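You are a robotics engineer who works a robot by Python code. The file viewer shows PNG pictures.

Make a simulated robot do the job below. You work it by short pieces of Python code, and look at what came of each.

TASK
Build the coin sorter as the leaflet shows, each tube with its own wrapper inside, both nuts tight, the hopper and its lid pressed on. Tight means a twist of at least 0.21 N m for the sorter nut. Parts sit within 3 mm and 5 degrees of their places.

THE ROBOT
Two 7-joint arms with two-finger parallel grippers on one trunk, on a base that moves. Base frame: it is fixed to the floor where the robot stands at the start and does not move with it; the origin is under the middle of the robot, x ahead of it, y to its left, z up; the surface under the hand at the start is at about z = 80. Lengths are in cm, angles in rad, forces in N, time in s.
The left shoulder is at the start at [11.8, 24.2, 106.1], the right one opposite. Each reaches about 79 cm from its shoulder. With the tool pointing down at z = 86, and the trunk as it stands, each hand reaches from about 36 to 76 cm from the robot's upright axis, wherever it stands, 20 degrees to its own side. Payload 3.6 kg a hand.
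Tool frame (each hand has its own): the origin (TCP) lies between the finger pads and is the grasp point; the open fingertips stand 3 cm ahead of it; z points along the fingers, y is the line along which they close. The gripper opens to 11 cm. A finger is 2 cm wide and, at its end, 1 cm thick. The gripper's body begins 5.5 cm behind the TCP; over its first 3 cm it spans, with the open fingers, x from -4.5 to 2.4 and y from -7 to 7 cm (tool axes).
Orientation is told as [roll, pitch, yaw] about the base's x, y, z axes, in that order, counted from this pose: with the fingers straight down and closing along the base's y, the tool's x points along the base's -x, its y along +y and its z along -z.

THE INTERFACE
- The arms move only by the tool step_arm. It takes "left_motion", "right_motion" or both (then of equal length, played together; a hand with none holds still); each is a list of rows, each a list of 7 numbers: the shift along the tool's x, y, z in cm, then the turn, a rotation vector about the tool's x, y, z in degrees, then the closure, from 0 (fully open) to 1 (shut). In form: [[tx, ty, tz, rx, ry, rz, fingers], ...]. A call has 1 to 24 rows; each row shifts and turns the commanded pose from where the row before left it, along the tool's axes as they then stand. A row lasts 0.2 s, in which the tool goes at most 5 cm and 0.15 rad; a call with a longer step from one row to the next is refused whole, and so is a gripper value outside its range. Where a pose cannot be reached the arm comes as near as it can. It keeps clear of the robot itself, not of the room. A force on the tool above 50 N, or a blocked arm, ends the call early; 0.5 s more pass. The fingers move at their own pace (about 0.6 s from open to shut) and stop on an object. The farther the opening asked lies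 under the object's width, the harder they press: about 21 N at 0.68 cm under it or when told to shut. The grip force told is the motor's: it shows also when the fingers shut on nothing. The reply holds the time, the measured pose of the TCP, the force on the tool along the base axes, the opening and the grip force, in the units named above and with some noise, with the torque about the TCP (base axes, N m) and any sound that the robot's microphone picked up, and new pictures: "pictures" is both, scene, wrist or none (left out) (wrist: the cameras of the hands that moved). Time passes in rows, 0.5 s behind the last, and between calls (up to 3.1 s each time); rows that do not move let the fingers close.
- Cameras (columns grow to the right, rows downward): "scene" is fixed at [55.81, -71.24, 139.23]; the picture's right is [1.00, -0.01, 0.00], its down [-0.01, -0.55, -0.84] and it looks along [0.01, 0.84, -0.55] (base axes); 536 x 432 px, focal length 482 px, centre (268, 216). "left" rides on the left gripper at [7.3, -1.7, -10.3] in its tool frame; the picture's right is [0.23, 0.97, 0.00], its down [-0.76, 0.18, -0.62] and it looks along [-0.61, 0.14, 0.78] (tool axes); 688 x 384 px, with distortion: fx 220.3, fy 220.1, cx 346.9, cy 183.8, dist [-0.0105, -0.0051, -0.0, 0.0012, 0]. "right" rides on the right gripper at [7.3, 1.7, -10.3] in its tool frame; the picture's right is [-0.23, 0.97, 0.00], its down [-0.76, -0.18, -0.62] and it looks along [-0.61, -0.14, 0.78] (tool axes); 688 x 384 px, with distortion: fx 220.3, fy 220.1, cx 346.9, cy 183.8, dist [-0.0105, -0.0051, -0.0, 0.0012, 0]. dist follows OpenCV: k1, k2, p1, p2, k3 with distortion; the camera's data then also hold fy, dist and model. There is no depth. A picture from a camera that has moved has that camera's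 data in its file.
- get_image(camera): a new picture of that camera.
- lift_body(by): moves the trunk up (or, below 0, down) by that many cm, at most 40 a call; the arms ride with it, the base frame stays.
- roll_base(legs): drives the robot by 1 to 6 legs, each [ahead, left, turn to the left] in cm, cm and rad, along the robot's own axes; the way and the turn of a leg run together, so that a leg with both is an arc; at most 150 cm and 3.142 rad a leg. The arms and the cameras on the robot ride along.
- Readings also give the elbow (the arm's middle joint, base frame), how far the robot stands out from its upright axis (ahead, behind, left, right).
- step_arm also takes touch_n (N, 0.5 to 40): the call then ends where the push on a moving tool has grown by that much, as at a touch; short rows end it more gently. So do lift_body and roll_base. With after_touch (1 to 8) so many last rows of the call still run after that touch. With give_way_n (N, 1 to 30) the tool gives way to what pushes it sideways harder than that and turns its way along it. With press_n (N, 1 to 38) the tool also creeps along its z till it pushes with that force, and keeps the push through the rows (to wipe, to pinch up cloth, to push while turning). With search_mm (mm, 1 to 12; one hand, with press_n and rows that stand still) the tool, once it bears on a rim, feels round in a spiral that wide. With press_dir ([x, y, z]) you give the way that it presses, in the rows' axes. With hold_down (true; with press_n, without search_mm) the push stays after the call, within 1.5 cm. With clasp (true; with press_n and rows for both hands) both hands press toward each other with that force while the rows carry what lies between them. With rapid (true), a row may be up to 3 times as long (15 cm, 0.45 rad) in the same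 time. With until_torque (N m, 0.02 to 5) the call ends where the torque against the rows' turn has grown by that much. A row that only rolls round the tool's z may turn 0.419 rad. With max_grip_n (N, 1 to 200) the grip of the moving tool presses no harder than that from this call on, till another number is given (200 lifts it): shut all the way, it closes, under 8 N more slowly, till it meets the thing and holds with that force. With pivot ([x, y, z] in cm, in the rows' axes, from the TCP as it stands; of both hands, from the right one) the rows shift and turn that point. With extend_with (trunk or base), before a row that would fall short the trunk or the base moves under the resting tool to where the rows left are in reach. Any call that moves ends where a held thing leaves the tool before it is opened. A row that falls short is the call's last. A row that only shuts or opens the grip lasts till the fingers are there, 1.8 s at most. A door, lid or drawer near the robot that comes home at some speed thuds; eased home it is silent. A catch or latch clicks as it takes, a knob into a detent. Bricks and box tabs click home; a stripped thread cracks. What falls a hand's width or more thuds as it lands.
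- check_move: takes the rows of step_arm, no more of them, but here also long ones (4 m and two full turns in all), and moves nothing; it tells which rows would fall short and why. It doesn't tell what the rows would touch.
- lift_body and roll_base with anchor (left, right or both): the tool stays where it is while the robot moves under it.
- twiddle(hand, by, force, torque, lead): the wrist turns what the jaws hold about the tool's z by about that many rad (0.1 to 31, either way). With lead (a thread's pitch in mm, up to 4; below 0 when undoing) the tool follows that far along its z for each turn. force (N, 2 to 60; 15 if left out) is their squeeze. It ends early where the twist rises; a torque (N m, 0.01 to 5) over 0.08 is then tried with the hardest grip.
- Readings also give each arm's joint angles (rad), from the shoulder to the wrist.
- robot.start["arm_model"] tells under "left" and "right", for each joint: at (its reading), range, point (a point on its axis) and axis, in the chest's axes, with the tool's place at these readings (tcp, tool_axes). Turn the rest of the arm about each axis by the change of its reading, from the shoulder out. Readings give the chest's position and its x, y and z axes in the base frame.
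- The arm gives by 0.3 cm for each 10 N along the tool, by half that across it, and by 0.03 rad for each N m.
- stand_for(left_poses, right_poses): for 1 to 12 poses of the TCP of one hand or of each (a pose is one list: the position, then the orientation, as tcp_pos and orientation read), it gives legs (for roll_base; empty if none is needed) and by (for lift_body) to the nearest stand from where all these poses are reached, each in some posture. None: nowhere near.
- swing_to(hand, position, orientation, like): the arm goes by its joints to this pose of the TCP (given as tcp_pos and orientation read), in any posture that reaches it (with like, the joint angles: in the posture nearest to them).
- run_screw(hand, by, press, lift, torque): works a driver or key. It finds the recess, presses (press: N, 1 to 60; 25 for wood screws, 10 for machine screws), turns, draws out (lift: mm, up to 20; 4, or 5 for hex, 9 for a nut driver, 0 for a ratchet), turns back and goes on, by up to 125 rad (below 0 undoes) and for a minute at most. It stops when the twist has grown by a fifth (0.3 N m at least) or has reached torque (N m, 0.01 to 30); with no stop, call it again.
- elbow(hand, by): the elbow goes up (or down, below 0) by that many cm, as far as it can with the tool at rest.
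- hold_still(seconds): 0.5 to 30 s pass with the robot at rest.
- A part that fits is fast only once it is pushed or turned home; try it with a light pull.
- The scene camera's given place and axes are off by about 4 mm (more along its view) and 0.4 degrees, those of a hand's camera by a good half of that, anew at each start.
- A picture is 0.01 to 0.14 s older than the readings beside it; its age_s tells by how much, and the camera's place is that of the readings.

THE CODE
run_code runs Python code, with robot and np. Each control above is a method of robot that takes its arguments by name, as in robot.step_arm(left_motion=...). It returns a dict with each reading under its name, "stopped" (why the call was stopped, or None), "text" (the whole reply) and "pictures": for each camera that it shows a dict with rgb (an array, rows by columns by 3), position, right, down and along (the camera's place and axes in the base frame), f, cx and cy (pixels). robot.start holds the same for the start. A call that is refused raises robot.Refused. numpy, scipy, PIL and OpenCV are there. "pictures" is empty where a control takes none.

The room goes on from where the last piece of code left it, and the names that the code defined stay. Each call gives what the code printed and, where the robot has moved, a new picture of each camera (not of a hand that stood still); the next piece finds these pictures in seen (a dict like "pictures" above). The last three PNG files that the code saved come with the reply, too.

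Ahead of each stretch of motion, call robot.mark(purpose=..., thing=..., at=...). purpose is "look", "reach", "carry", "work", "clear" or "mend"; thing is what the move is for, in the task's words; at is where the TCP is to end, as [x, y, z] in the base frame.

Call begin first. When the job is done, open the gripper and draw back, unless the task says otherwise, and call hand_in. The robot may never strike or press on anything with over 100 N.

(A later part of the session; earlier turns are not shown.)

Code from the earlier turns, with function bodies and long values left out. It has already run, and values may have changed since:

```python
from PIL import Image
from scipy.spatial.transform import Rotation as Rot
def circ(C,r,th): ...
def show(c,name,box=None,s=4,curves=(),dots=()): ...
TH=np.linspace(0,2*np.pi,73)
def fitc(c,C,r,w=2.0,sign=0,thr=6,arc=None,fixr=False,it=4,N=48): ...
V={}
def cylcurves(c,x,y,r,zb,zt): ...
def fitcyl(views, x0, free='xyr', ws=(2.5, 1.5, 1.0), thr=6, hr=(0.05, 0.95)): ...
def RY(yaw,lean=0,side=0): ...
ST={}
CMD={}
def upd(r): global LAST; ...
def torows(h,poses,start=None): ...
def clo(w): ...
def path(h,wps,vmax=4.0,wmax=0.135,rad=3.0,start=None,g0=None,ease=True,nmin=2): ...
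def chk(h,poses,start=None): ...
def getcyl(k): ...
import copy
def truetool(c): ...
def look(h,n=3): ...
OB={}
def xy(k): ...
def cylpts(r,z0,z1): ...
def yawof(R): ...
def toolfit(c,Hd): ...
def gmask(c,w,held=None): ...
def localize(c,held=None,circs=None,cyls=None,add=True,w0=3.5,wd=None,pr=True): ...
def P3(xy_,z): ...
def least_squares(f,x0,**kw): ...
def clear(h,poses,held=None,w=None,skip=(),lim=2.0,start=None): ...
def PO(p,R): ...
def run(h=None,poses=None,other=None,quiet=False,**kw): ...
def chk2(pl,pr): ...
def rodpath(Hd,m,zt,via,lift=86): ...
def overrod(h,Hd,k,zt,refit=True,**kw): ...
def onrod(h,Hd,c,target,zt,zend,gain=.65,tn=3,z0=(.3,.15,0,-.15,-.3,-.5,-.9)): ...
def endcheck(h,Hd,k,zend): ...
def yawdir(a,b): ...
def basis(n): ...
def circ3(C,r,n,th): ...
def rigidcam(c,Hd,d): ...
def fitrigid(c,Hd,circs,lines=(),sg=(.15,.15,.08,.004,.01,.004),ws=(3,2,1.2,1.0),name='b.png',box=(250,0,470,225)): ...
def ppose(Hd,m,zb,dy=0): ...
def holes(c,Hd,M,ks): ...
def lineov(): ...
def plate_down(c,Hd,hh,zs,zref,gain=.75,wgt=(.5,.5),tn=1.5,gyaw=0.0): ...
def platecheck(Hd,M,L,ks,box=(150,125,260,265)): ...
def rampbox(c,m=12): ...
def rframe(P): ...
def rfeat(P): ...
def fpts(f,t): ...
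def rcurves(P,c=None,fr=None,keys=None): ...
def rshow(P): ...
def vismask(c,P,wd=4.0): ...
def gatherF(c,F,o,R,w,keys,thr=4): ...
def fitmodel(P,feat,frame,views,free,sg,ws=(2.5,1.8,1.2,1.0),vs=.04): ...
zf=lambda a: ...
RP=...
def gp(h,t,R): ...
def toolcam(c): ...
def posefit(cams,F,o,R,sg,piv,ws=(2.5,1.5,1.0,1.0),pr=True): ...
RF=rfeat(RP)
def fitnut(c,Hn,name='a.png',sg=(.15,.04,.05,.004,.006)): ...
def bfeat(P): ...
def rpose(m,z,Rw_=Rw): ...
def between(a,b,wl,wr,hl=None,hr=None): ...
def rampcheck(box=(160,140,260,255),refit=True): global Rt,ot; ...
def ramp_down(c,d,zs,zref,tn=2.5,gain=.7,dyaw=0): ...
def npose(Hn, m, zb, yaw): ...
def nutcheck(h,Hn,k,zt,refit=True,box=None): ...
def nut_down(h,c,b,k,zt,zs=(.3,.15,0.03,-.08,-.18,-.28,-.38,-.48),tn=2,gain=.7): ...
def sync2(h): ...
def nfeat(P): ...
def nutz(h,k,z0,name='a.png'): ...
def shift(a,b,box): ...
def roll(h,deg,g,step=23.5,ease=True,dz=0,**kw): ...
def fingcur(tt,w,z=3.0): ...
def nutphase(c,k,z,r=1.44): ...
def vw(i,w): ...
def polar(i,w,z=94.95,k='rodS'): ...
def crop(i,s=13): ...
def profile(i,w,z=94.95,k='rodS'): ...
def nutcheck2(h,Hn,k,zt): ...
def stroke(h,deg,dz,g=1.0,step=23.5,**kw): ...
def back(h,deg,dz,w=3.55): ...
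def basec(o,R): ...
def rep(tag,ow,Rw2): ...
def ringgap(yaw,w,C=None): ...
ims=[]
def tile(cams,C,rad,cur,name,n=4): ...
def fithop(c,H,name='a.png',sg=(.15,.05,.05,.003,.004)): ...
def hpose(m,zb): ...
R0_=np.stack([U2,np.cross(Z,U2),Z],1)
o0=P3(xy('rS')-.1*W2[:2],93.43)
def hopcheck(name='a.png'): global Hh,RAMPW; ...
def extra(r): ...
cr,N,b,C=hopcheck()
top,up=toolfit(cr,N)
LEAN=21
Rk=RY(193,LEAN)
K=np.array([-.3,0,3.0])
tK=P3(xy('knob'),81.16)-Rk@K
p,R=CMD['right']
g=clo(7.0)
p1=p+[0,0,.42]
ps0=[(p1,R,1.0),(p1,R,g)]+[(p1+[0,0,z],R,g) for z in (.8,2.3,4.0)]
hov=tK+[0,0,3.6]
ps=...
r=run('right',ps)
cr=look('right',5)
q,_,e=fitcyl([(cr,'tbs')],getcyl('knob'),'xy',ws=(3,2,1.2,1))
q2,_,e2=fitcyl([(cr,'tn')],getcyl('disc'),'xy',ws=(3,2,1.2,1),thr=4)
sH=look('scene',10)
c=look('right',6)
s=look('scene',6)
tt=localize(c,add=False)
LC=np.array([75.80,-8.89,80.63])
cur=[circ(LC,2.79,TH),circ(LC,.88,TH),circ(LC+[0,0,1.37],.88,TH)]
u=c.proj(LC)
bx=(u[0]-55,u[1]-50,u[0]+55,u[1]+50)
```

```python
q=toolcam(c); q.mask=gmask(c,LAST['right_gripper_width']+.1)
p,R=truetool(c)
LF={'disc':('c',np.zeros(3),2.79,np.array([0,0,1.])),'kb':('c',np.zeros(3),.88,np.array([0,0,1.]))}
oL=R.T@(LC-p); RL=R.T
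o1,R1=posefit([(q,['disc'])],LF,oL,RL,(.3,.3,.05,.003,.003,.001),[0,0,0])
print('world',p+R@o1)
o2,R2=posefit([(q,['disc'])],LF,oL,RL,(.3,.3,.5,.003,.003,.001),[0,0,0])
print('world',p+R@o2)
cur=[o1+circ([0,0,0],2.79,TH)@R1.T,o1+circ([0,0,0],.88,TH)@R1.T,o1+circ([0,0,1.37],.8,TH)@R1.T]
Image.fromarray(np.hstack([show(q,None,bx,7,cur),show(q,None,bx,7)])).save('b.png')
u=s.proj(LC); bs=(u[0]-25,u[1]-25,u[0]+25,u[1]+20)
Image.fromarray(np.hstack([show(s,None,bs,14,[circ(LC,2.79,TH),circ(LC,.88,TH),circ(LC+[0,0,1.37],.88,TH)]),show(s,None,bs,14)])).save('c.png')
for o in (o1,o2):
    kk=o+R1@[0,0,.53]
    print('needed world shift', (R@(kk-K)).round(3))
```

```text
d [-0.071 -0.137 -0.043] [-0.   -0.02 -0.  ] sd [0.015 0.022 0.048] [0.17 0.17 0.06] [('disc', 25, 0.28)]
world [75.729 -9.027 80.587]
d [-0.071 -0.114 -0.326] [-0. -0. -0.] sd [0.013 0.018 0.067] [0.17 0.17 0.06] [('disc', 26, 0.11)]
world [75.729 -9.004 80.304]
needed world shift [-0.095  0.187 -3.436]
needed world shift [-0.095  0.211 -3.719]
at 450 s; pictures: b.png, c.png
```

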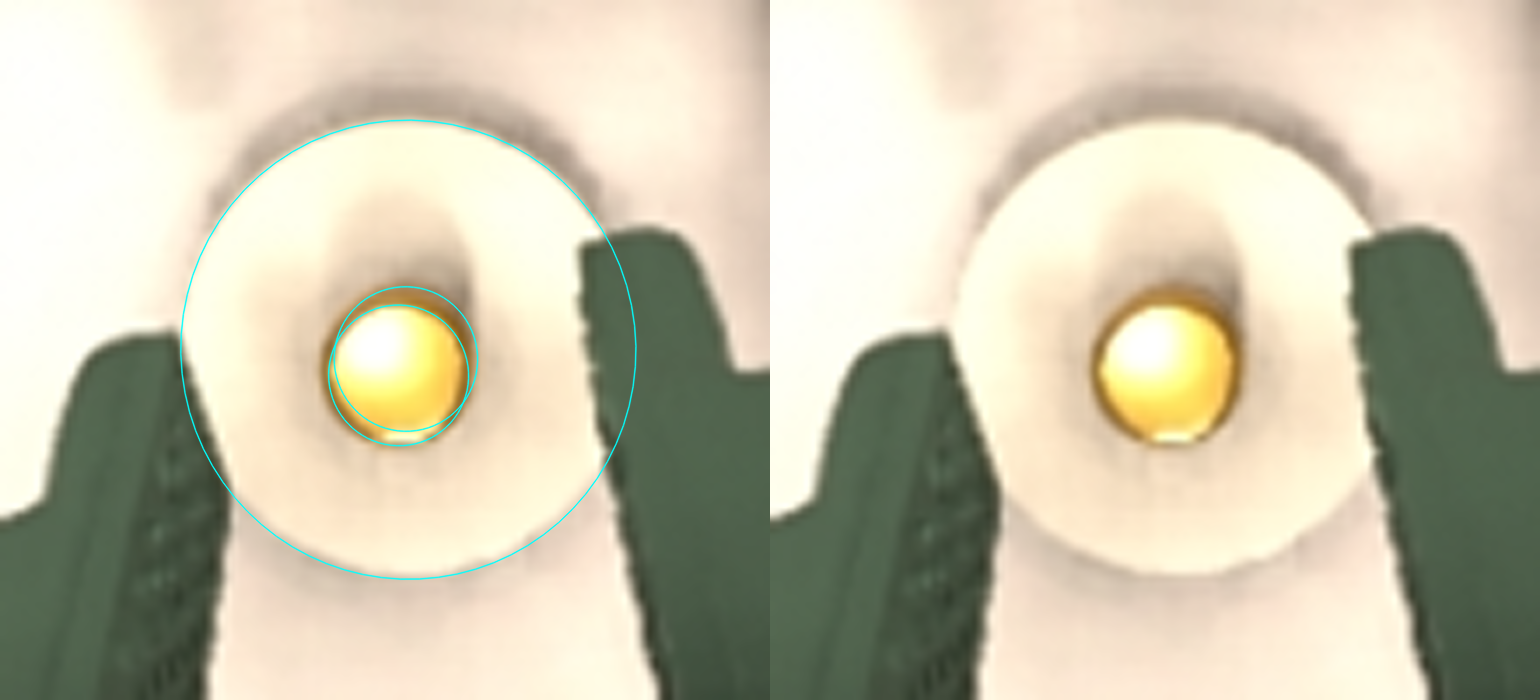

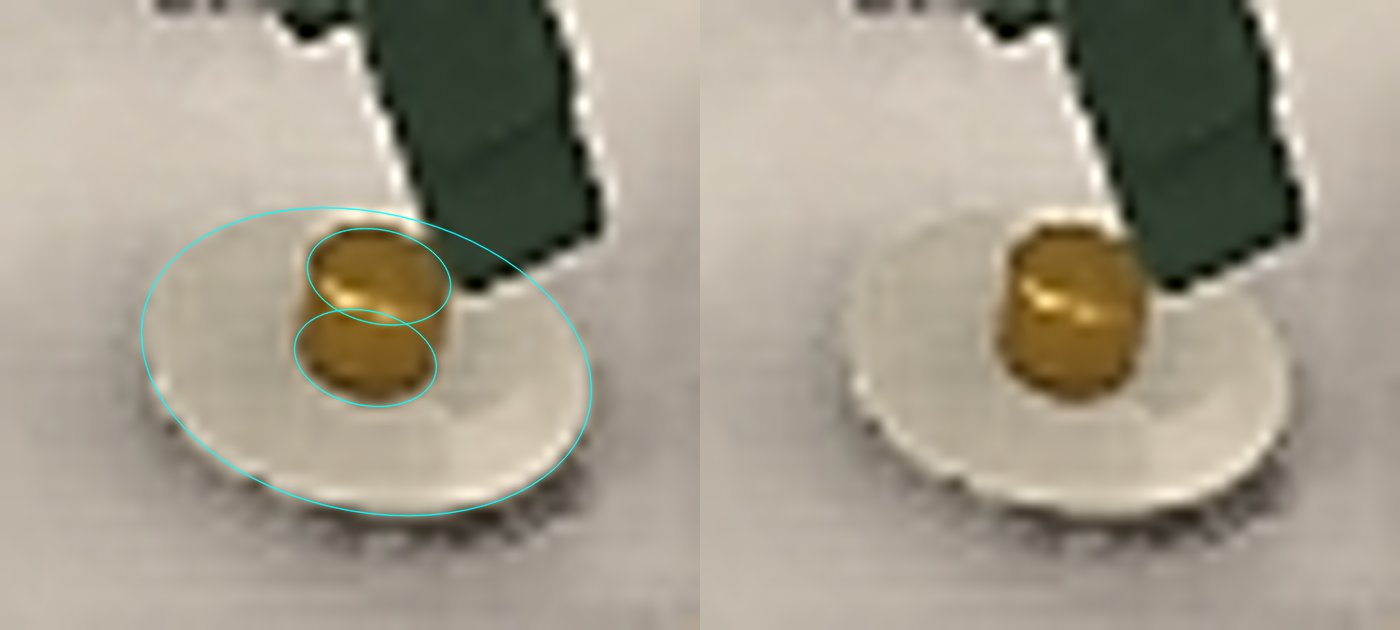

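```python
h='right'
p0,Rc=CMD[h]
tg=p0+np.array([-0.09,0.17,-3.42])
robot.mark(purpose='reach',thing='lid',at=tg.tolist())
r=run(h,path(h,[(p0+np.array([-0.09,0.17,-2.0]),Rc),(tg,Rc)],vmax=1.2,rad=1.0),touch_n=2.5)
print(r['stopped'])
if not r['stopped']:
    r=run(h,[(tg,Rc,1.0)],max_grip_n=200)
    c=look('right',6); s=look('scene',6)
    q=toolcam(c); u=q.proj(K); bx=(u[0]-60,u[1]-55,u[0]+60,u[1]+55)
    show(q,'b.png',bx,7)
    Image.fromarray(show(s,None,bs,14)).save('c.png')
```

```text
right t 451.7 pos [74.88 -9.15 84.27] err [-0.05 -0.25  0.02] rot err [-0.05  0.12 -0.14] F [0.4, -0.7, -0.1] M [-0.01, 0.0, -0.01] w 3.63 g 0.0  
None
right t 452.3 pos [74.88 -9.14 84.29] err [-0.05 -0.24  0.04] rot err [-0.09  0.13 -0.15] F [-1.1, 0.1, 0.9] M [-0.07, -0.02, 0.0] w 1.62 g 20.4
at 452 s; pictures: scene, right, b.png, c.png
```

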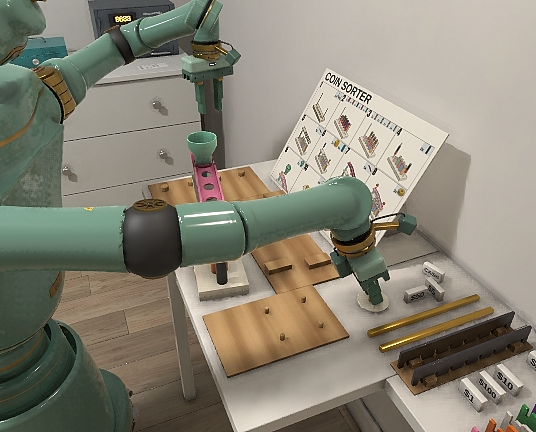

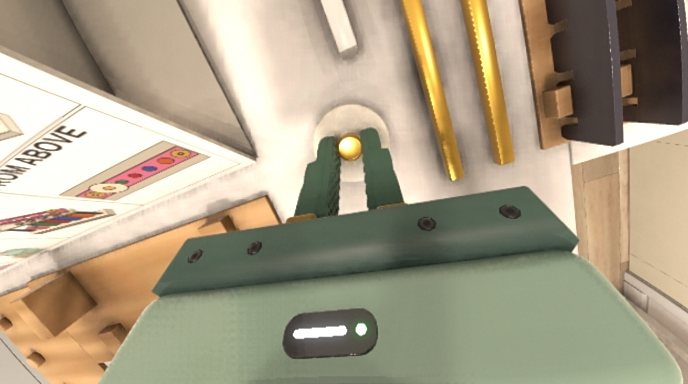

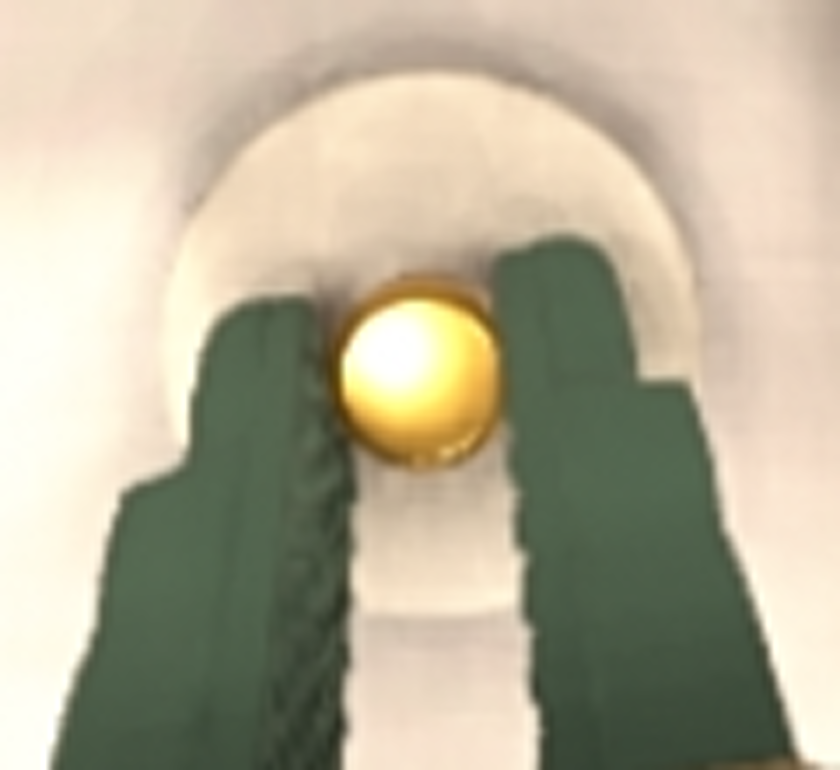

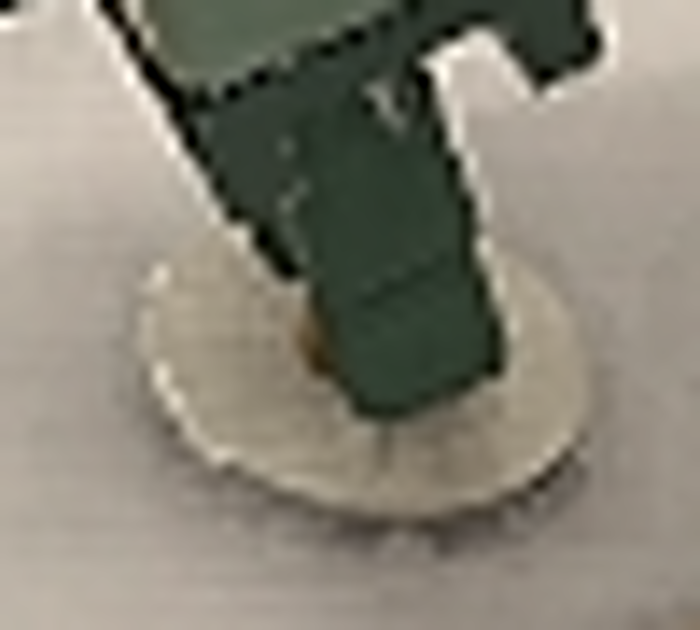

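```python
cg=c
q=toolcam(cg); q.mask=gmask(cg,LAST['right_gripper_width']+.15)
pg,Rg=ST['right']; Rg=CMD['right'][1]@Rot.from_rotvec(.5*Rot.from_matrix(CMD['right'][1].T@Rg).as_rotvec()).as_matrix()
tt=localize(cg,add=False); print(tt[0],pg)
RL=Rg.T
oL=K-RL@[0,0,.6]
for rr in (2.72,2.76,2.79):
    LF['disc']=('c',np.zeros(3),rr,np.array([0,0,1.]))
    o1,R1=posefit([(q,['disc'])],LF,oL,RL,(.3,.3,.4,.002,.002,.001),[0,0,0])
    print(rr,o1,'world',pg+Rg@o1, tt[0]+tt[1]@o1)
cur=[o1+circ([0,0,0],2.79,TH)@R1.T,o1+circ([0,0,0],.88,TH)@R1.T,o1+circ([0,0,1.37],.8,TH)@R1.T]
Image.fromarray(np.hstack([show(q,None,bx,6,cur),show(q,None,bx,6)])).save('b.png')
print(OB, LAST['right_joints'] if 'right_joints' in LAST else [k for k in LAST.keys()])
```

```text
loc R 165 d [-0.02  0.03 -0.03] sd [0.061 0.048 0.056] {'b11': (16, 0.27), 'b12': (40, 0.1), 'b13': (9, 0.33)}
[74.861 -9.12  84.328] [74.882 -9.138 84.29 ]
d [0.227 0.038 0.014] [-0.  0.  0.] sd [0.01  0.014 0.058] [0.11 0.11 0.06] [('disc', 22, 0.11)]
2.72 [-0.295  0.013  3.629] world [75.88  -8.924 80.795] [75.856 -8.91  80.831]
d [ 0.193  0.052 -0.21 ] [-0.  0. -0.] sd [0.01  0.014 0.058] [0.11 0.11 0.06] [('disc', 22, 0.11)]
2.76 [-0.402 -0.008  3.828] world [75.847 -8.91  80.571] [75.822 -8.896 80.607]
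d [ 0.168  0.062 -0.378] [-0.  0. -0.] sd [0.01  0.014 0.059] [0.11 0.11 0.06] [('disc', 22, 0.11)]
2.79 [-0.483 -0.024  3.977] world [75.822 -8.9   80.403] [75.797 -8.886 80.439]
{'lid': (np.float64(75.8), np.float64(-8.89), 2.8, 80.7), 'stH': (np.float64(58.94348594967221), np.float64(21.639954539041213), 2.6, 84.8), 'stL': (np.float64(66.94072048248641), np.float64(1.6763817168441806), 2.6, 81.7), 'rp0': (np.float64(49.07640026370882), np.float64(-4.966645593598233), 2.2, np.float64(94.17)), 'rp1': (np.float64(48.68963691878098), np.float64(-3.3033274842842903), 2.2, np.float64(94.46374075715764)), 'rp2': (np.float64(48.30287357385314), np.float64(-1.6400093749703477), 2.2, np.float64(94.80336594551619)), 'rp3': (np.float64(47.9161102289253), np.float64(0.023308734343595816), 2.2, np.float64(95.14299113387474)), 'rp4': (np.float64(47.52934688399746), np.float64(1.686626843657538), 2.2, np.float64(95.4826163222333)), 'rp5': (np.float64(47.142583539069626), np.float64(3.349944952971483), 2.2, np.float64(95.82224151059185)), 'rp6': (np.float64(46.75582019414178), np.float64(5.013263062285424), 2.2, np.float64(96.1618666989504)), 'rp7': (np.float64(46.36905684921395), np.float64(6.6765811715993655), 2.2, np.float64(96.50149188730896)), 'rp8': (np.float64(45.98229350428611), np.float64(8.339899280913311), 2.2, np.float64(96.84111707566751)), 'rp9': (np.float64(45.59553015935827), np.float64(10.003217390227253), 2.2, np.float64(97.17)), 'rp10': (np.float64(45.20876681443043), np.float64(11.666535499541194), 2.2, np.float64(97.17)), 'rp11': (np.float64(44.8220034695026), np.float64(13.329853608855135), 2.2, np.float64(97.17)), 'rp12': (np.float64(44.435240124574754), np.float64(14.993171718169076), 2.2, np.float64(97.17)), 'rp13': (np.float64(44.04847677964692), np.float64(16.65648982748302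), 2.2, np.float64(96.44)), 'nS': (np.float64(49.16699347963786), np.float64(-5.356251637221319), 1.46, 95.0), 'nL': (np.float64(43.95), np.float64(17.08), 1.46, 98.0), 'knob': (np.float64(75.8), np.float64(-8.89), 0.9, 82.0), 'H': (np.float64(44.85831273434511), np.float64(13.036653459563992), 2.82, 102.0)} ['stopped', 'text', 'clock', 'left_tcp_pos', 'left_orientation', 'left_wrist_force', 'left_mean force', 'left_moment', 'left_gripper_width', 'left_grip_force', 'left_joint angles', 'left_elbow', 'right_tcp_pos', 'right_orientation', 'right_wrist_force', 'right_mean force', 'right_moment', 'right_gripper_width', 'right_grip_force', 'right_joint angles', 'right_elbow', "right joints allow a turn about the tool's z of", 'trunk travel left (down, up)', 'robot x, y, heading', 'stands out', 'chest position', 'chest axes', 'pictures']
at 452 s; pictures: b.png
```

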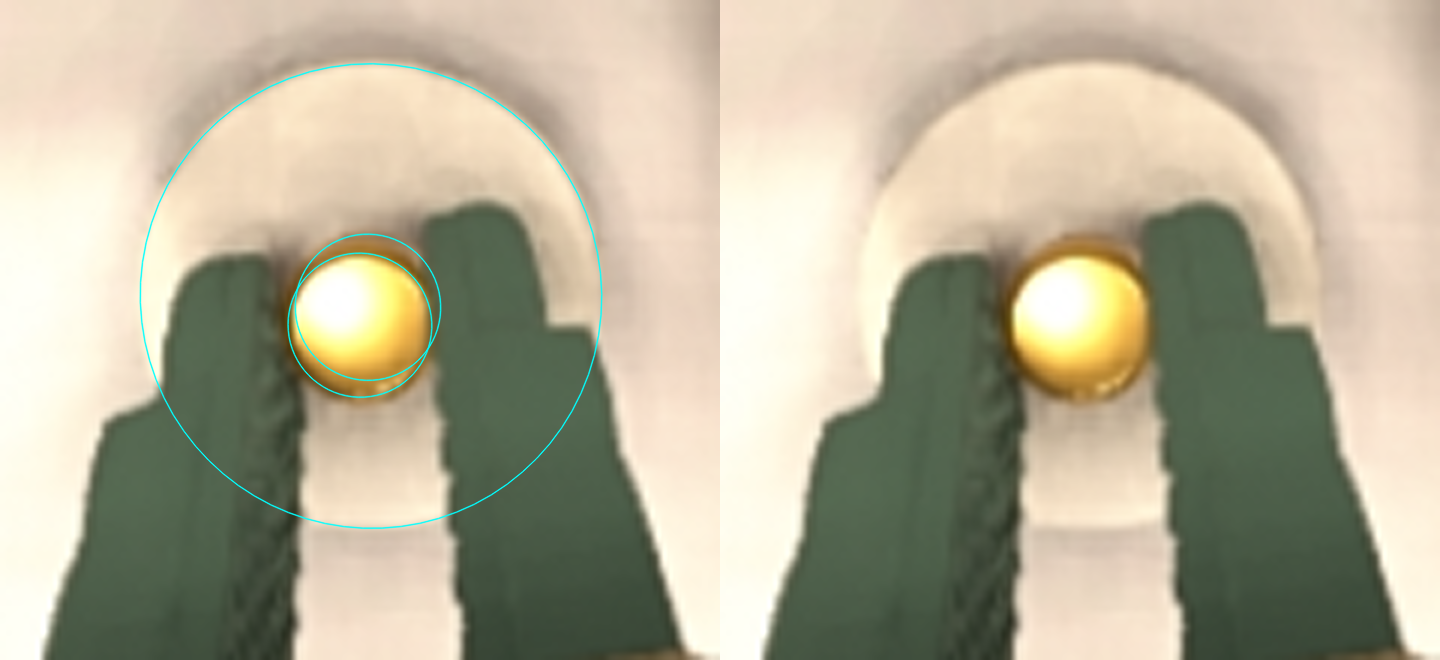

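```python
LF['disc']=('c',np.zeros(3),2.755,np.array([0,0,1.]))
oL,RL=posefit([(q,['disc'])],LF,oL,RL,(.3,.3,.4,.002,.002,.001),[0,0,0]); print(oL,RL[:,2])
lidpts=oL+cylpts(2.76,-.65,0)@RL.T
HC=np.r_[xy('H'),101.99]
Rz_=lambda d:Rot.from_euler('z',d,degrees=True).as_matrix()
Rp=Rz_(22)@Rg
print('lid up',Rp@RL[:,2], yawof(Rp))
hovL=HC+[0,0,.15+1.4]-Rp@oL
p0,Rc=CMD['right']
wps=[(p0+[-1.0,0.2,7],Rc),(np.array([60,-1.5,104.]),Rz_(9)@Rg),(hovL+[1.5,-1.5,3.2],Rp),(hovL,Rp)]
ps=path('right',wps,vmax=4.0,rad=4.0)
print(len(ps),hovL); 
clear('right',ps,lidpts,1.7,skip=('lid','knob','stH','stL')); chk('right',ps)
print(np.array([a[0] for a in ps]).round(1))
```

```text
d [ 0.197  0.05  -0.182] [-0.  0. -0.] sd [0.01  0.014 0.058] [0.11 0.11 0.06] [('disc', 22, 0.11)]
[-0.389 -0.005  3.803] [ 0.357  0.001 -0.934]
lid up [0. 0. 1.] -145.07392588529626
15 [ 44.044  12.464 107.231]
clearance {'zmin/fing': 81.47, 'H/held': 0.89}
every row is in reach
[[ 74.7  -8.9  85.8]
 [ 74.3  -8.7  88.7]
 [ 72.8  -8.1  91.9]
 [ 70.4  -6.9  94.5]
 [ 67.7  -5.5  96.9]
 [ 65.1  -4.1  99.3]
 [ 62.5  -2.8 101.7]
 [ 59.8  -1.1 103.8]
 [ 57.1   1.  105.3]
 [ 54.3   3.4 106.5]
 [ 51.6   5.8 107.7]
 [ 48.8   8.1 109. ]
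 [ 45.9  10.7 109.7]
 [ 44.6  11.9 108.5]
 [ 44.   12.5 107.2]]
at 452 s; pictures: scene
```

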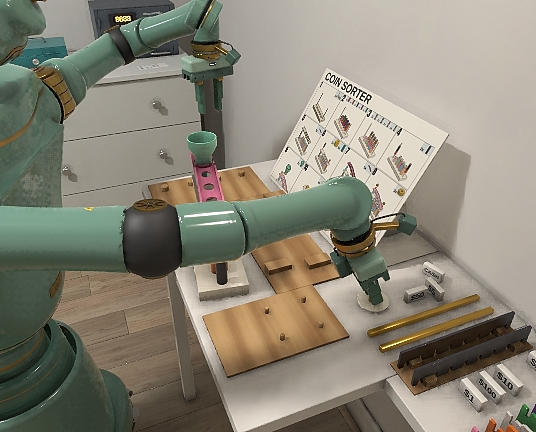

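```python
pre=hovL+np.array([2.6,-2.4,1.6])
wps=[(p0+[-1.0,0.2,7],Rc),(np.array([60,-1.5,104.]),Rz_(11)@Rg),(pre,Rp)]
ps=path('right',wps,vmax=4.0,rad=4.0)
clear('right',ps,lidpts,1.7,skip=('lid','knob','stH','stL'),lim=3)
robot.mark(purpose='carry',thing='lid',at=(hovL-[0,0,1.4]).tolist())
r=run('right',ps); extra(r)
c=look('right',6); s=look('scene',10)
tt=localize(c,lidpts); print('seen-cmd',tt[0]-CMD['right'][0], np.degrees(Rot.from_matrix(tt[1]@CMD['right'][1].T).as_rotvec()))
lo=tt[0]+tt[1]@oL; lR=tt[1]@RL
cur=[lo+circ([0,0,0],2.755,TH)@lR.T,circ(HC,2.8,TH),circ(HC,2.63,TH)]
show(c,'a.png',(240,20,460,220),5,cur)
u=s.proj(HC+[1,0,1]); bs=(u[0]-35,u[1]-40,u[0]+35,u[1]+30)
Image.fromarray(np.hstack([show(s,None,bs,10,cur),show(s,None,bs,10)])).save('b.png')
```

```text
clearance {'zmin/fing': 81.45, 'H/held': 1.9}
right t 455.5 pos [ 46.74   9.95 108.98] err [ 0.1  -0.11  0.15] rot err [ 0.15 -0.11  0.05] F [0.5, 0.5, 0.5] M [-0.04, 0.01, -0.01] w 1.62 g 20.8  
[]
loc R 167 d [0.07 0.04 0.09] sd [0.035 0.037 0.034] {'mm_near': (4, 0.19), 'mm_end': (40, 0.13), 'mm_far': (26, 0.31), 'rm_near': (5, 0.19), 'rm_far': (40, 0.19), 'rm_end': (38, 0.14), 'b00': (40, 0.35), 'b01': (40, 0.24), 'b02': (40, 0.14), 'b03': (39, 0.11), 'b10': (40, 0.66), 'b11': (40, 0.06), 'b12': (38, 0.04), 'b13': (40, 0.04)}
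seen-cmd [ 0.053 -0.197  0.073] [ 0.121 -0.075 -0.024]
at 455 s; pictures: scene, right, a.png, b.png
```

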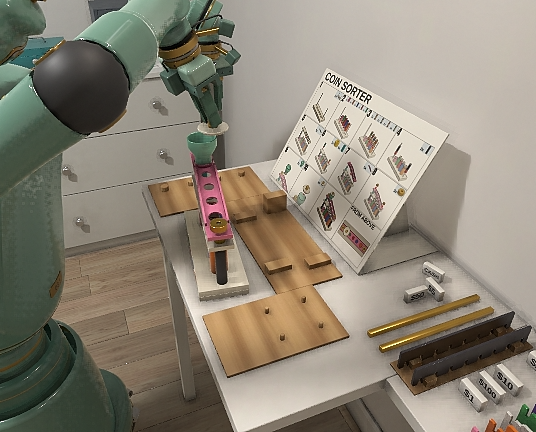

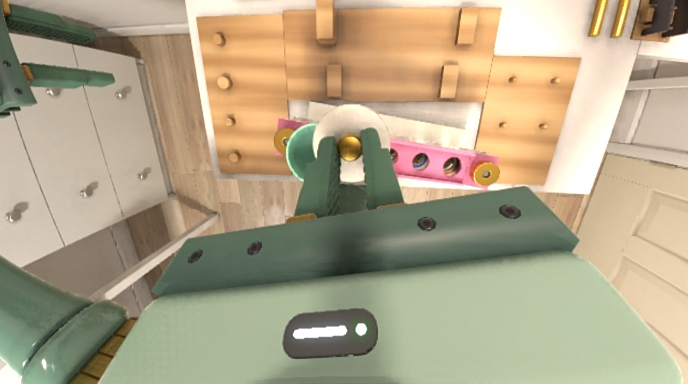

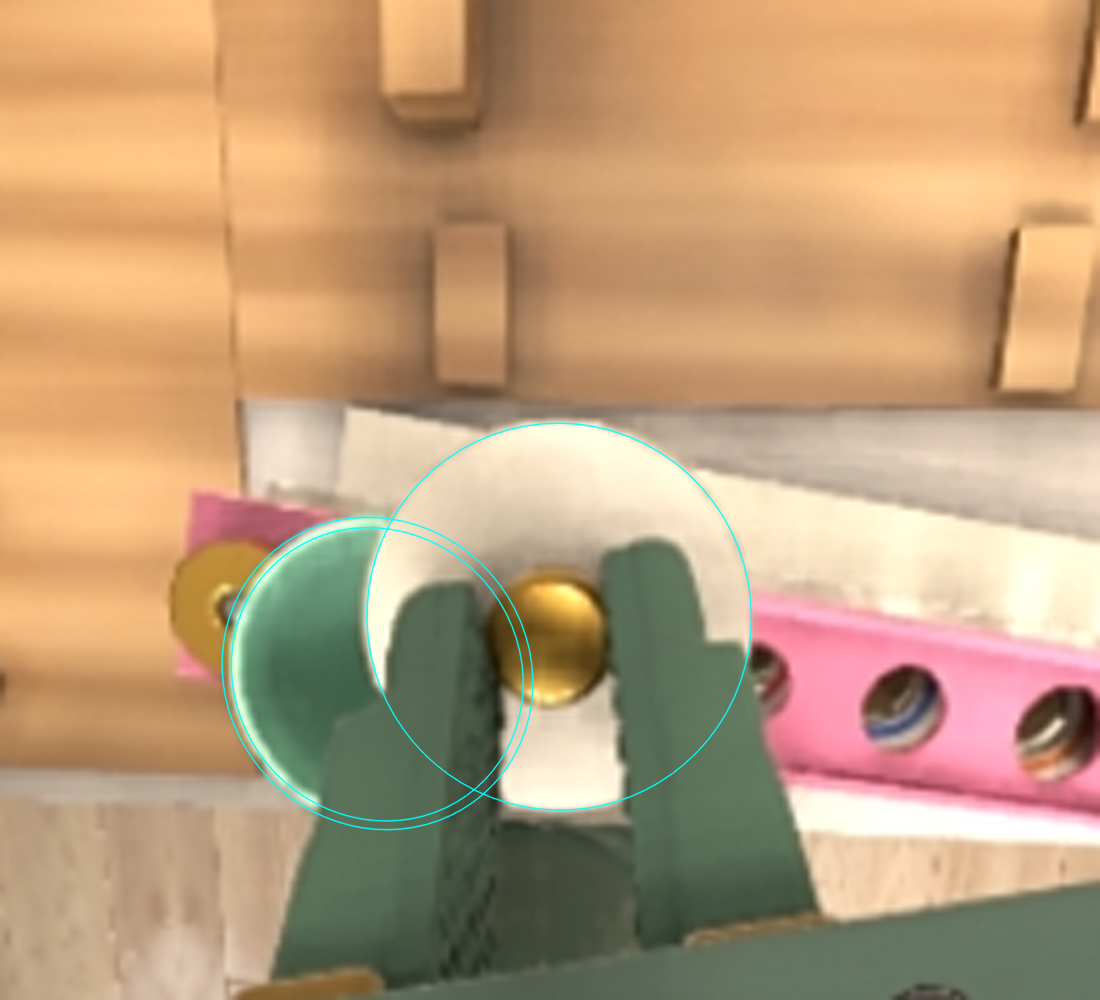

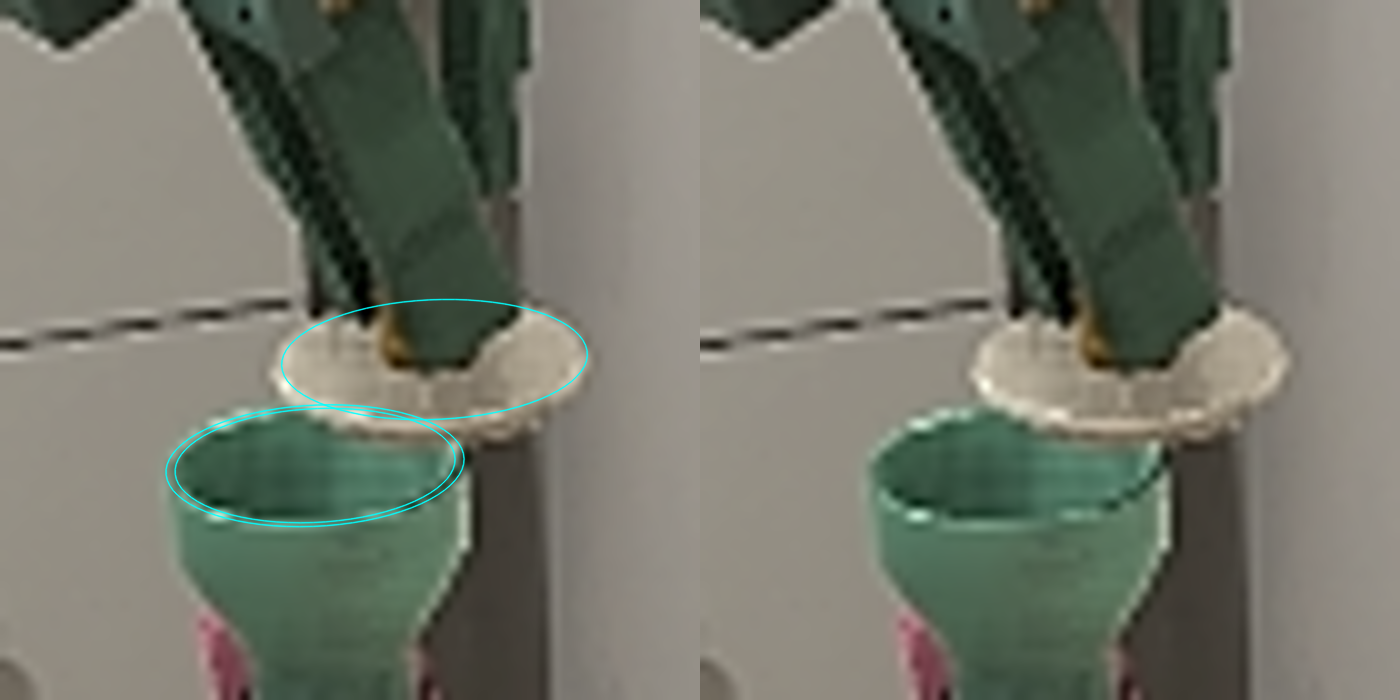

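```python
cp,sp=c,s
cA=copy.copy(cp); cA.mask=gmask(cp,1.62+.15,None)
cB=copy.copy(cp); cB.mask=gmask(cp,1.62+.15,lidpts)
HF={'ro':('c',np.zeros(3),2.8,np.array([0,0,1.])),'ri':('c',np.zeros(3),2.63,np.array([0,0,1.]))}
for key,rr,sgn in (('ri',2.63,0),('ro',2.8,0)):
    f=fitc(cB,HC,rr,w=0.8,fixr=False); 
    if f: print(key,f['C'].round(3),round(f['r'],3),f['rms'],f['frac'])
oh,Rh=posefit([(cB,['ri','ro'])],HF,HC,np.eye(3),(.1,.1,.03,.002,.002,.001),[0,0,0],ws=(.8,.7,.6)); print(oh)
for rr in (2.755,2.8):
    LF['disc']=('c',np.zeros(3),rr,np.array([0,0,1.]))
    o1,R1=posefit([(cA,['disc'])],LF,lo,lR,(.2,.2,.3,.002,.002,.001),[0,0,0]); print(rr,o1,'tool',tt[1].T@(o1-tt[0]))
    cur=[o1+circ([0,0,0],rr,TH)@R1.T,(o1+circ([0,0,-.15],rr,TH)@R1.T,(255,0,255)),(o1+circ([0,0,-.65],2.6,TH)@R1.T,(255,255,0)),circ(oh,2.8,TH),circ(oh-[0,0,1.5],2.8,TH)]
    u=sp.proj(HC+[1.3,0,1.3]); bs2=(u[0]-26,u[1]-16,u[0]+26,u[1]+20)
    im=show(sp,None,bs2,14,cur)
    ims=[im] if rr<2.76 else ims+[im]
Image.fromarray(np.vstack([np.hstack(ims),np.hstack([show(sp,None,bs2,14)]*2)])).save('b.png')
show(cp,'a.png',(275,95,395,195),9,[circ(oh,2.8,TH),circ(oh,2.63,TH),cur[0]])
```

```text
ri [ 44.82   13.072 101.99 ] 2.632 0.2300901547319162 0.3958333333333333
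ro [ 44.917  12.964 101.99 ] 2.764 0.19321584318631158 0.5208333333333334
d [-0.024  0.025  0.004] [-0.  0.  0.] sd [0.013 0.013 0.029] [0.11 0.11 0.06] [('ri', 12, 0.08), ('ro', 6, 0.09)]
[ 44.834  13.061 101.994]
d [ 0.027 -0.001  0.134] [ 0. -0.  0.] sd [0.011 0.017 0.056] [0.11 0.11 0.06] [('disc', 18, 0.12)]
2.755 [ 47.541  10.455 105.349] tool [-0.317  0.002  3.687]
d [-0.01   0.012 -0.112] [ 0. -0. -0.] sd [0.011 0.017 0.057] [0.11 0.11 0.06] [('disc', 18, 0.12)]
2.8 [ 47.503  10.455 105.104] tool [-0.435 -0.02   3.905]
at 455 s; pictures: b.png, a.png
```

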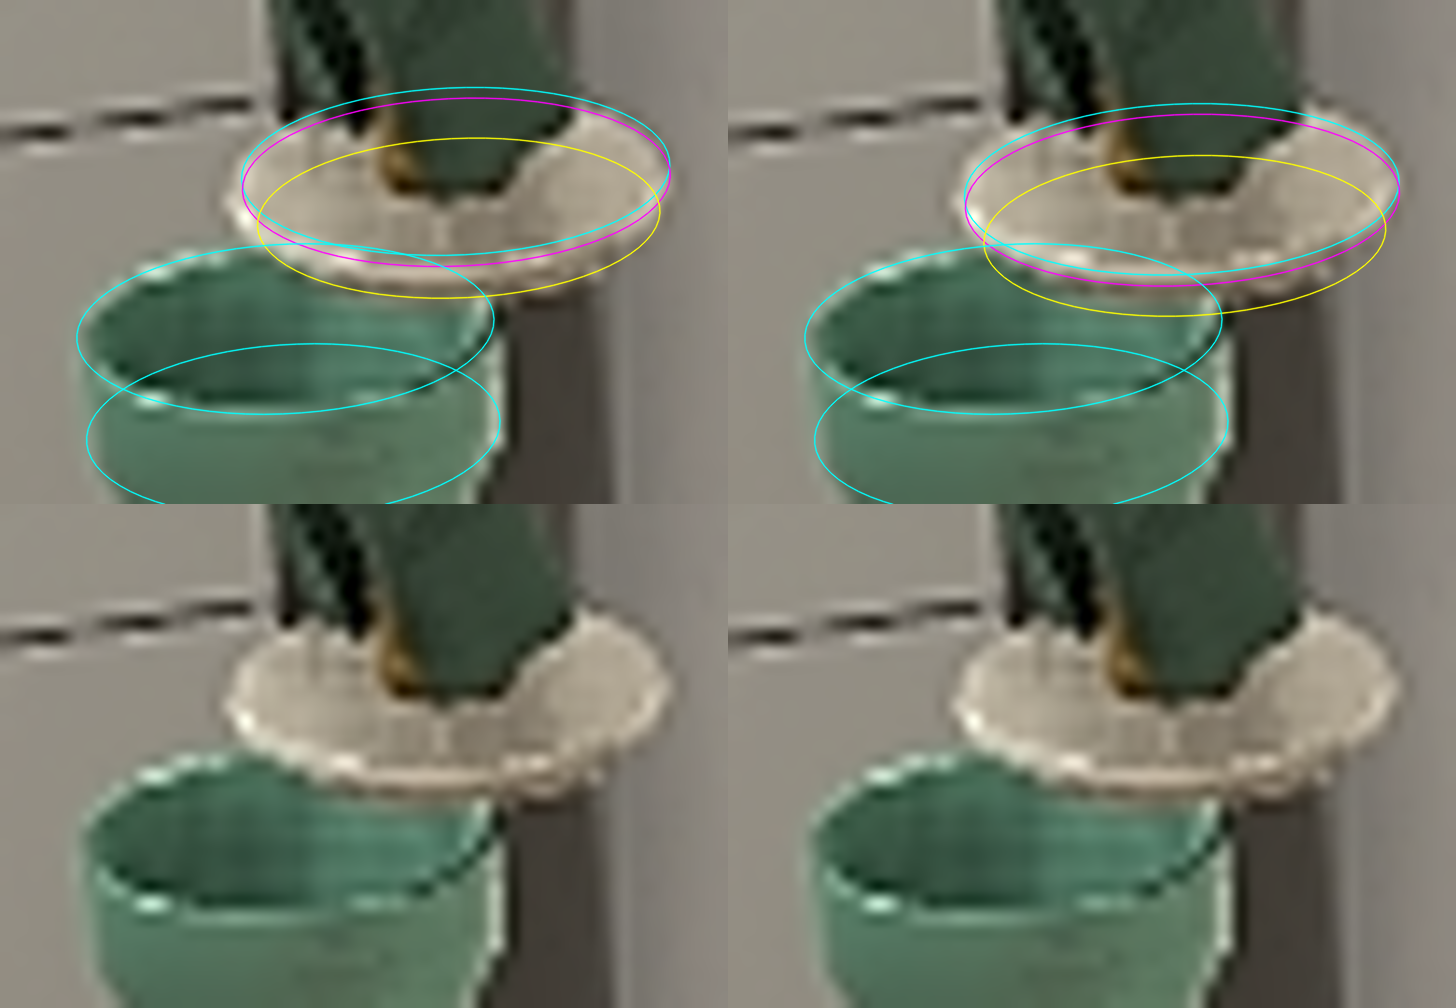

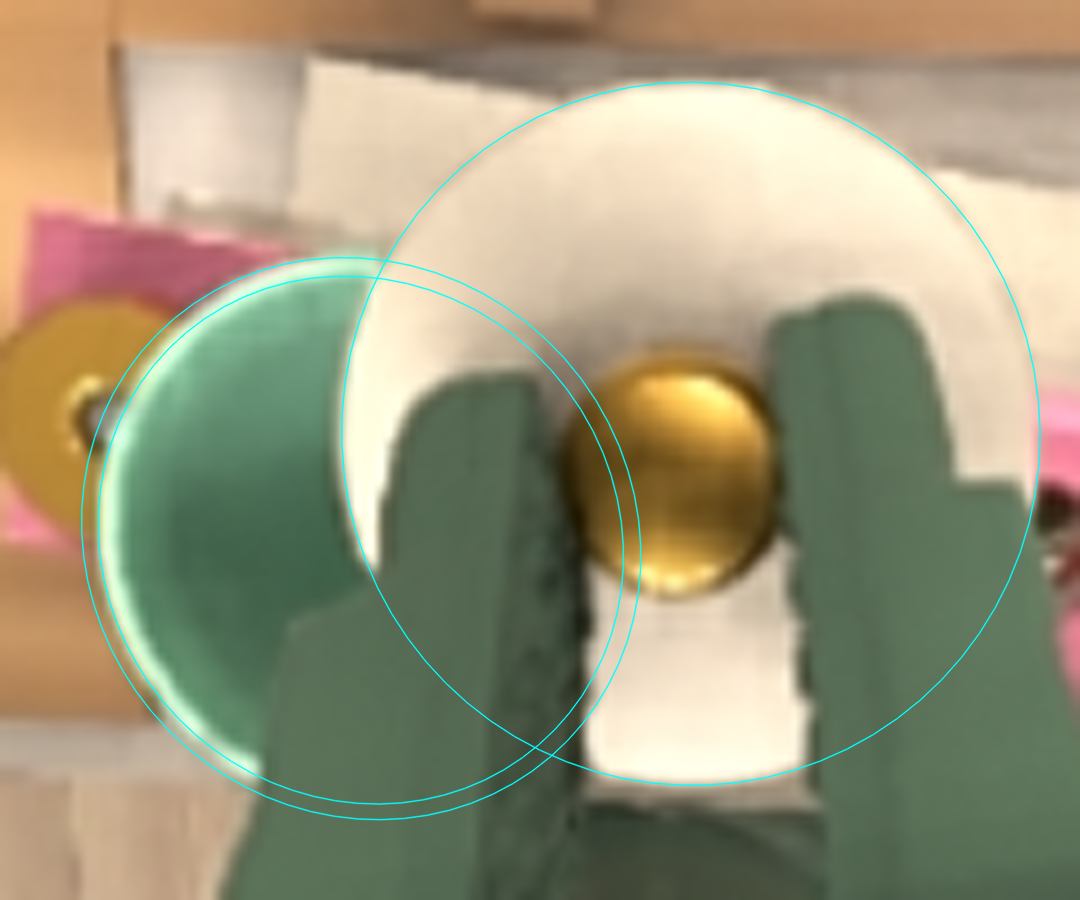

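```python
from scipy.ndimage import map_coordinates
def ridge(c,C,r0,z):
    g=c.rgb.astype(float)[...,1]-0.0*c.rgb[...,0]; P=[]
    for th in np.radians(np.arange(0,360,5)):
        rs=np.linspace(r0-.3,r0+.3,61); X=np.c_[C[0]+rs*np.cos(th),C[1]+rs*np.sin(th),z+0*rs]; uv=c.proj(X)
        if c.mask[np.int32(uv[:,1]+.5),np.int32(uv[:,0]+.5)].any(): continue
        v=map_coordinates(g,[uv[:,1],uv[:,0]],order=3); i=v.argmax()
        if 8<i<52 and v[i]-max(v[0],v[-1])>25: P.append(X[i,:2])
    return np.array(P)
P=ridge(cB,[44.9,12.98],2.7,101.99); print(len(P))
for fr in (2.68,2.72,None):
    s_=least_squares(lambda x:np.hypot(P[:,0]-x[0],P[:,1]-x[1])-(fr or x[2]),[44.9,13,2.7]); print(fr,s_.x.round(3),np.std(s_.fun).round(3))
# reference: ramp pose in this same view, for the next check
keys=['h1','h2','h3','rail_on','rail_of','rail_in','rail_if','k1']
print(list(RF.keys()))
oR,RR=posefit([(cB,keys)],RF,o0,R0_,(.2,.2,.03,.003,.002,.006),[16,0,3]); print(oR+RR@[RP['ra'],0,3])
print(fitc(cB,[*xy('rS'),95.0],1.46,w=1.5)['C'])
```

```text
26
2.68 [44.918 12.933  2.7  ] 0.011
2.72 [44.92  12.886  2.7  ] 0.011
None [44.919 12.903  2.706] 0.01
['p0', 'p1', 'h0', 'h1', 'h2', 'h3', 'ri', 'ro', 'lo_n', 'hi_n', 'rail_on', 'rail_in', 'rail_bn', 'lo_f', 'hi_f', 'rail_of', 'rail_if', 'rail_bf', 'end0', 'end1', 'k0', 'k1', 'hi_bn', 'lo_bn']
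d [-0.058 -0.04  -0.009] [-0.01 -0.03  0.15] sd [0.025 0.03  0.029] [0.17 0.11 0.18] [('h1', 26, 0.24), ('rail_on', 10, 0.48), ('rail_of', 17, 0.77), ('rail_in', 12, 0.1), ('rail_if', 21, 0.2)]
[44.854 12.896 96.423]
[49.165 -5.375 95.   ]
at 455 s; pictures: none, as the robot has not moved
```

```python
HC=np.array([44.92,12.93,101.99]); oL=np.array([-0.445,-0.02,3.915]); LF['disc']=('c',np.zeros(3),2.8,np.array([0,0,1.]))
lidpts=oL+cylpts(2.8,-.65,0)@RL.T
p0,Rc=CMD['right']; d=np.array([-2.57,2.46,-2.05])
ps=path('right',[(p0+[d[0],d[1],-1.0],Rc),(p0+d,Rc)],vmax=1.5,rad=1.0)
robot.mark(purpose='carry',thing='lid',at=(p0+d-[0,0,.9]).tolist())
r=run('right',ps); extra(r)
def lidcheck():
    c=look('right',6); s=look('scene',12)
    tt=localize(c,lidpts); print('seen-cmd',tt[0]-CMD['right'][0], np.degrees(Rot.from_matrix(tt[1]@CMD['right'][1].T).as_rotvec()))
    cA=copy.copy(c); cA.mask=gmask(c,LAST['right_gripper_width']+.15,None)
    o1,R1=posefit([(cA,['disc'])],LF,tt[0]+tt[1]@oL,tt[1]@RL,(.15,.15,.05,.002,.002,.001),[0,0,0],ws=(1.5,1,1)); print('lid',o1,'lid-rim',o1-HC,'tilt',np.degrees(R1[:2,2]),'tool',tt[1].T@(o1-tt[0]))
    o4,R4=posefit([(c,keys)],RF,o0,R0_,(.2,.2,.03,.003,.002,.006),[16,0,3]); print('ramp shift',o4+R4@[RP['ra'],0,3]-(oR+RR@[RP['ra'],0,3]))
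    cur=[o1+circ([0,0,0],2.8,TH)@R1.T,(circ(HC,2.8,TH),(255,0,255)),(circ(HC-[0,0,1.5],2.8,TH),(255,0,255))]
    Image.fromarray(np.hstack([show(c,None,(295,92,405,197),7,cur[:2]),show(c,None,(295,92,405,197),7)])).save('a.png')
    u=s.proj(HC); bs2=(u[0]-21,u[1]-20,u[0]+23,u[1]+22)
    Image.fromarray(np.hstack([show(s,None,bs2,17,cur),show(s,None,bs2,17)])).save('b.png')
    return c,s,o1,R1
c,s,o1,R1=lidcheck()
```

```text
right t 456.8 pos [ 44.15  12.56 106.85] err [0.07 0.04 0.07] rot err [ 0.2  -0.11  0.06] F [0.3, 0.2, 0.2] M [0.03, 0.01, -0.01] w 1.62 g 21.0  
[]
loc R 169 d [0.07 0.07 0.01] sd [0.033 0.036 0.036] {'mm_end': (31, 0.17), 'rm_far': (40, 0.17), 'rm_end': (40, 0.13), 'b00': (40, 0.2), 'b01': (40, 0.15), 'b02': (40, 0.09), 'b03': (37, 0.1), 'b10': (40, 0.38), 'b11': (40, 0.1), 'b12': (40, 0.04), 'b13': (40, 0.14)}
seen-cmd [ 0.027 -0.051  0.075] [ 0.203 -0.087 -0.034]
d [-0.037  0.015 -0.027] [-0.   -0.01 -0.  ] sd [0.011 0.015 0.043] [0.11 0.11 0.06] [('disc', 21, 0.15)]
lid [ 44.863  13.064 103.017] lid-rim [-0.057  0.134  1.027] tilt [-0.092 -0.204] tool [-0.485 -0.043  3.929]
d [ 0.004 -0.103 -0.006] [ 0.04 -0.02 -0.22] sd [0.014 0.011 0.027] [0.17 0.11 0.09] [('h1', 40, 0.27), ('h2', 39, 0.19), ('h3', 18, 0.18), ('rail_on', 23, 0.32), ('rail_of', 22, 0.2), ('rail_in', 23, 0.11), ('rail_if', 30, 0.16)]
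ramp shift [0.066 0.078 0.002]
at 457 s; pictures: scene, right, a.png, b.png
```

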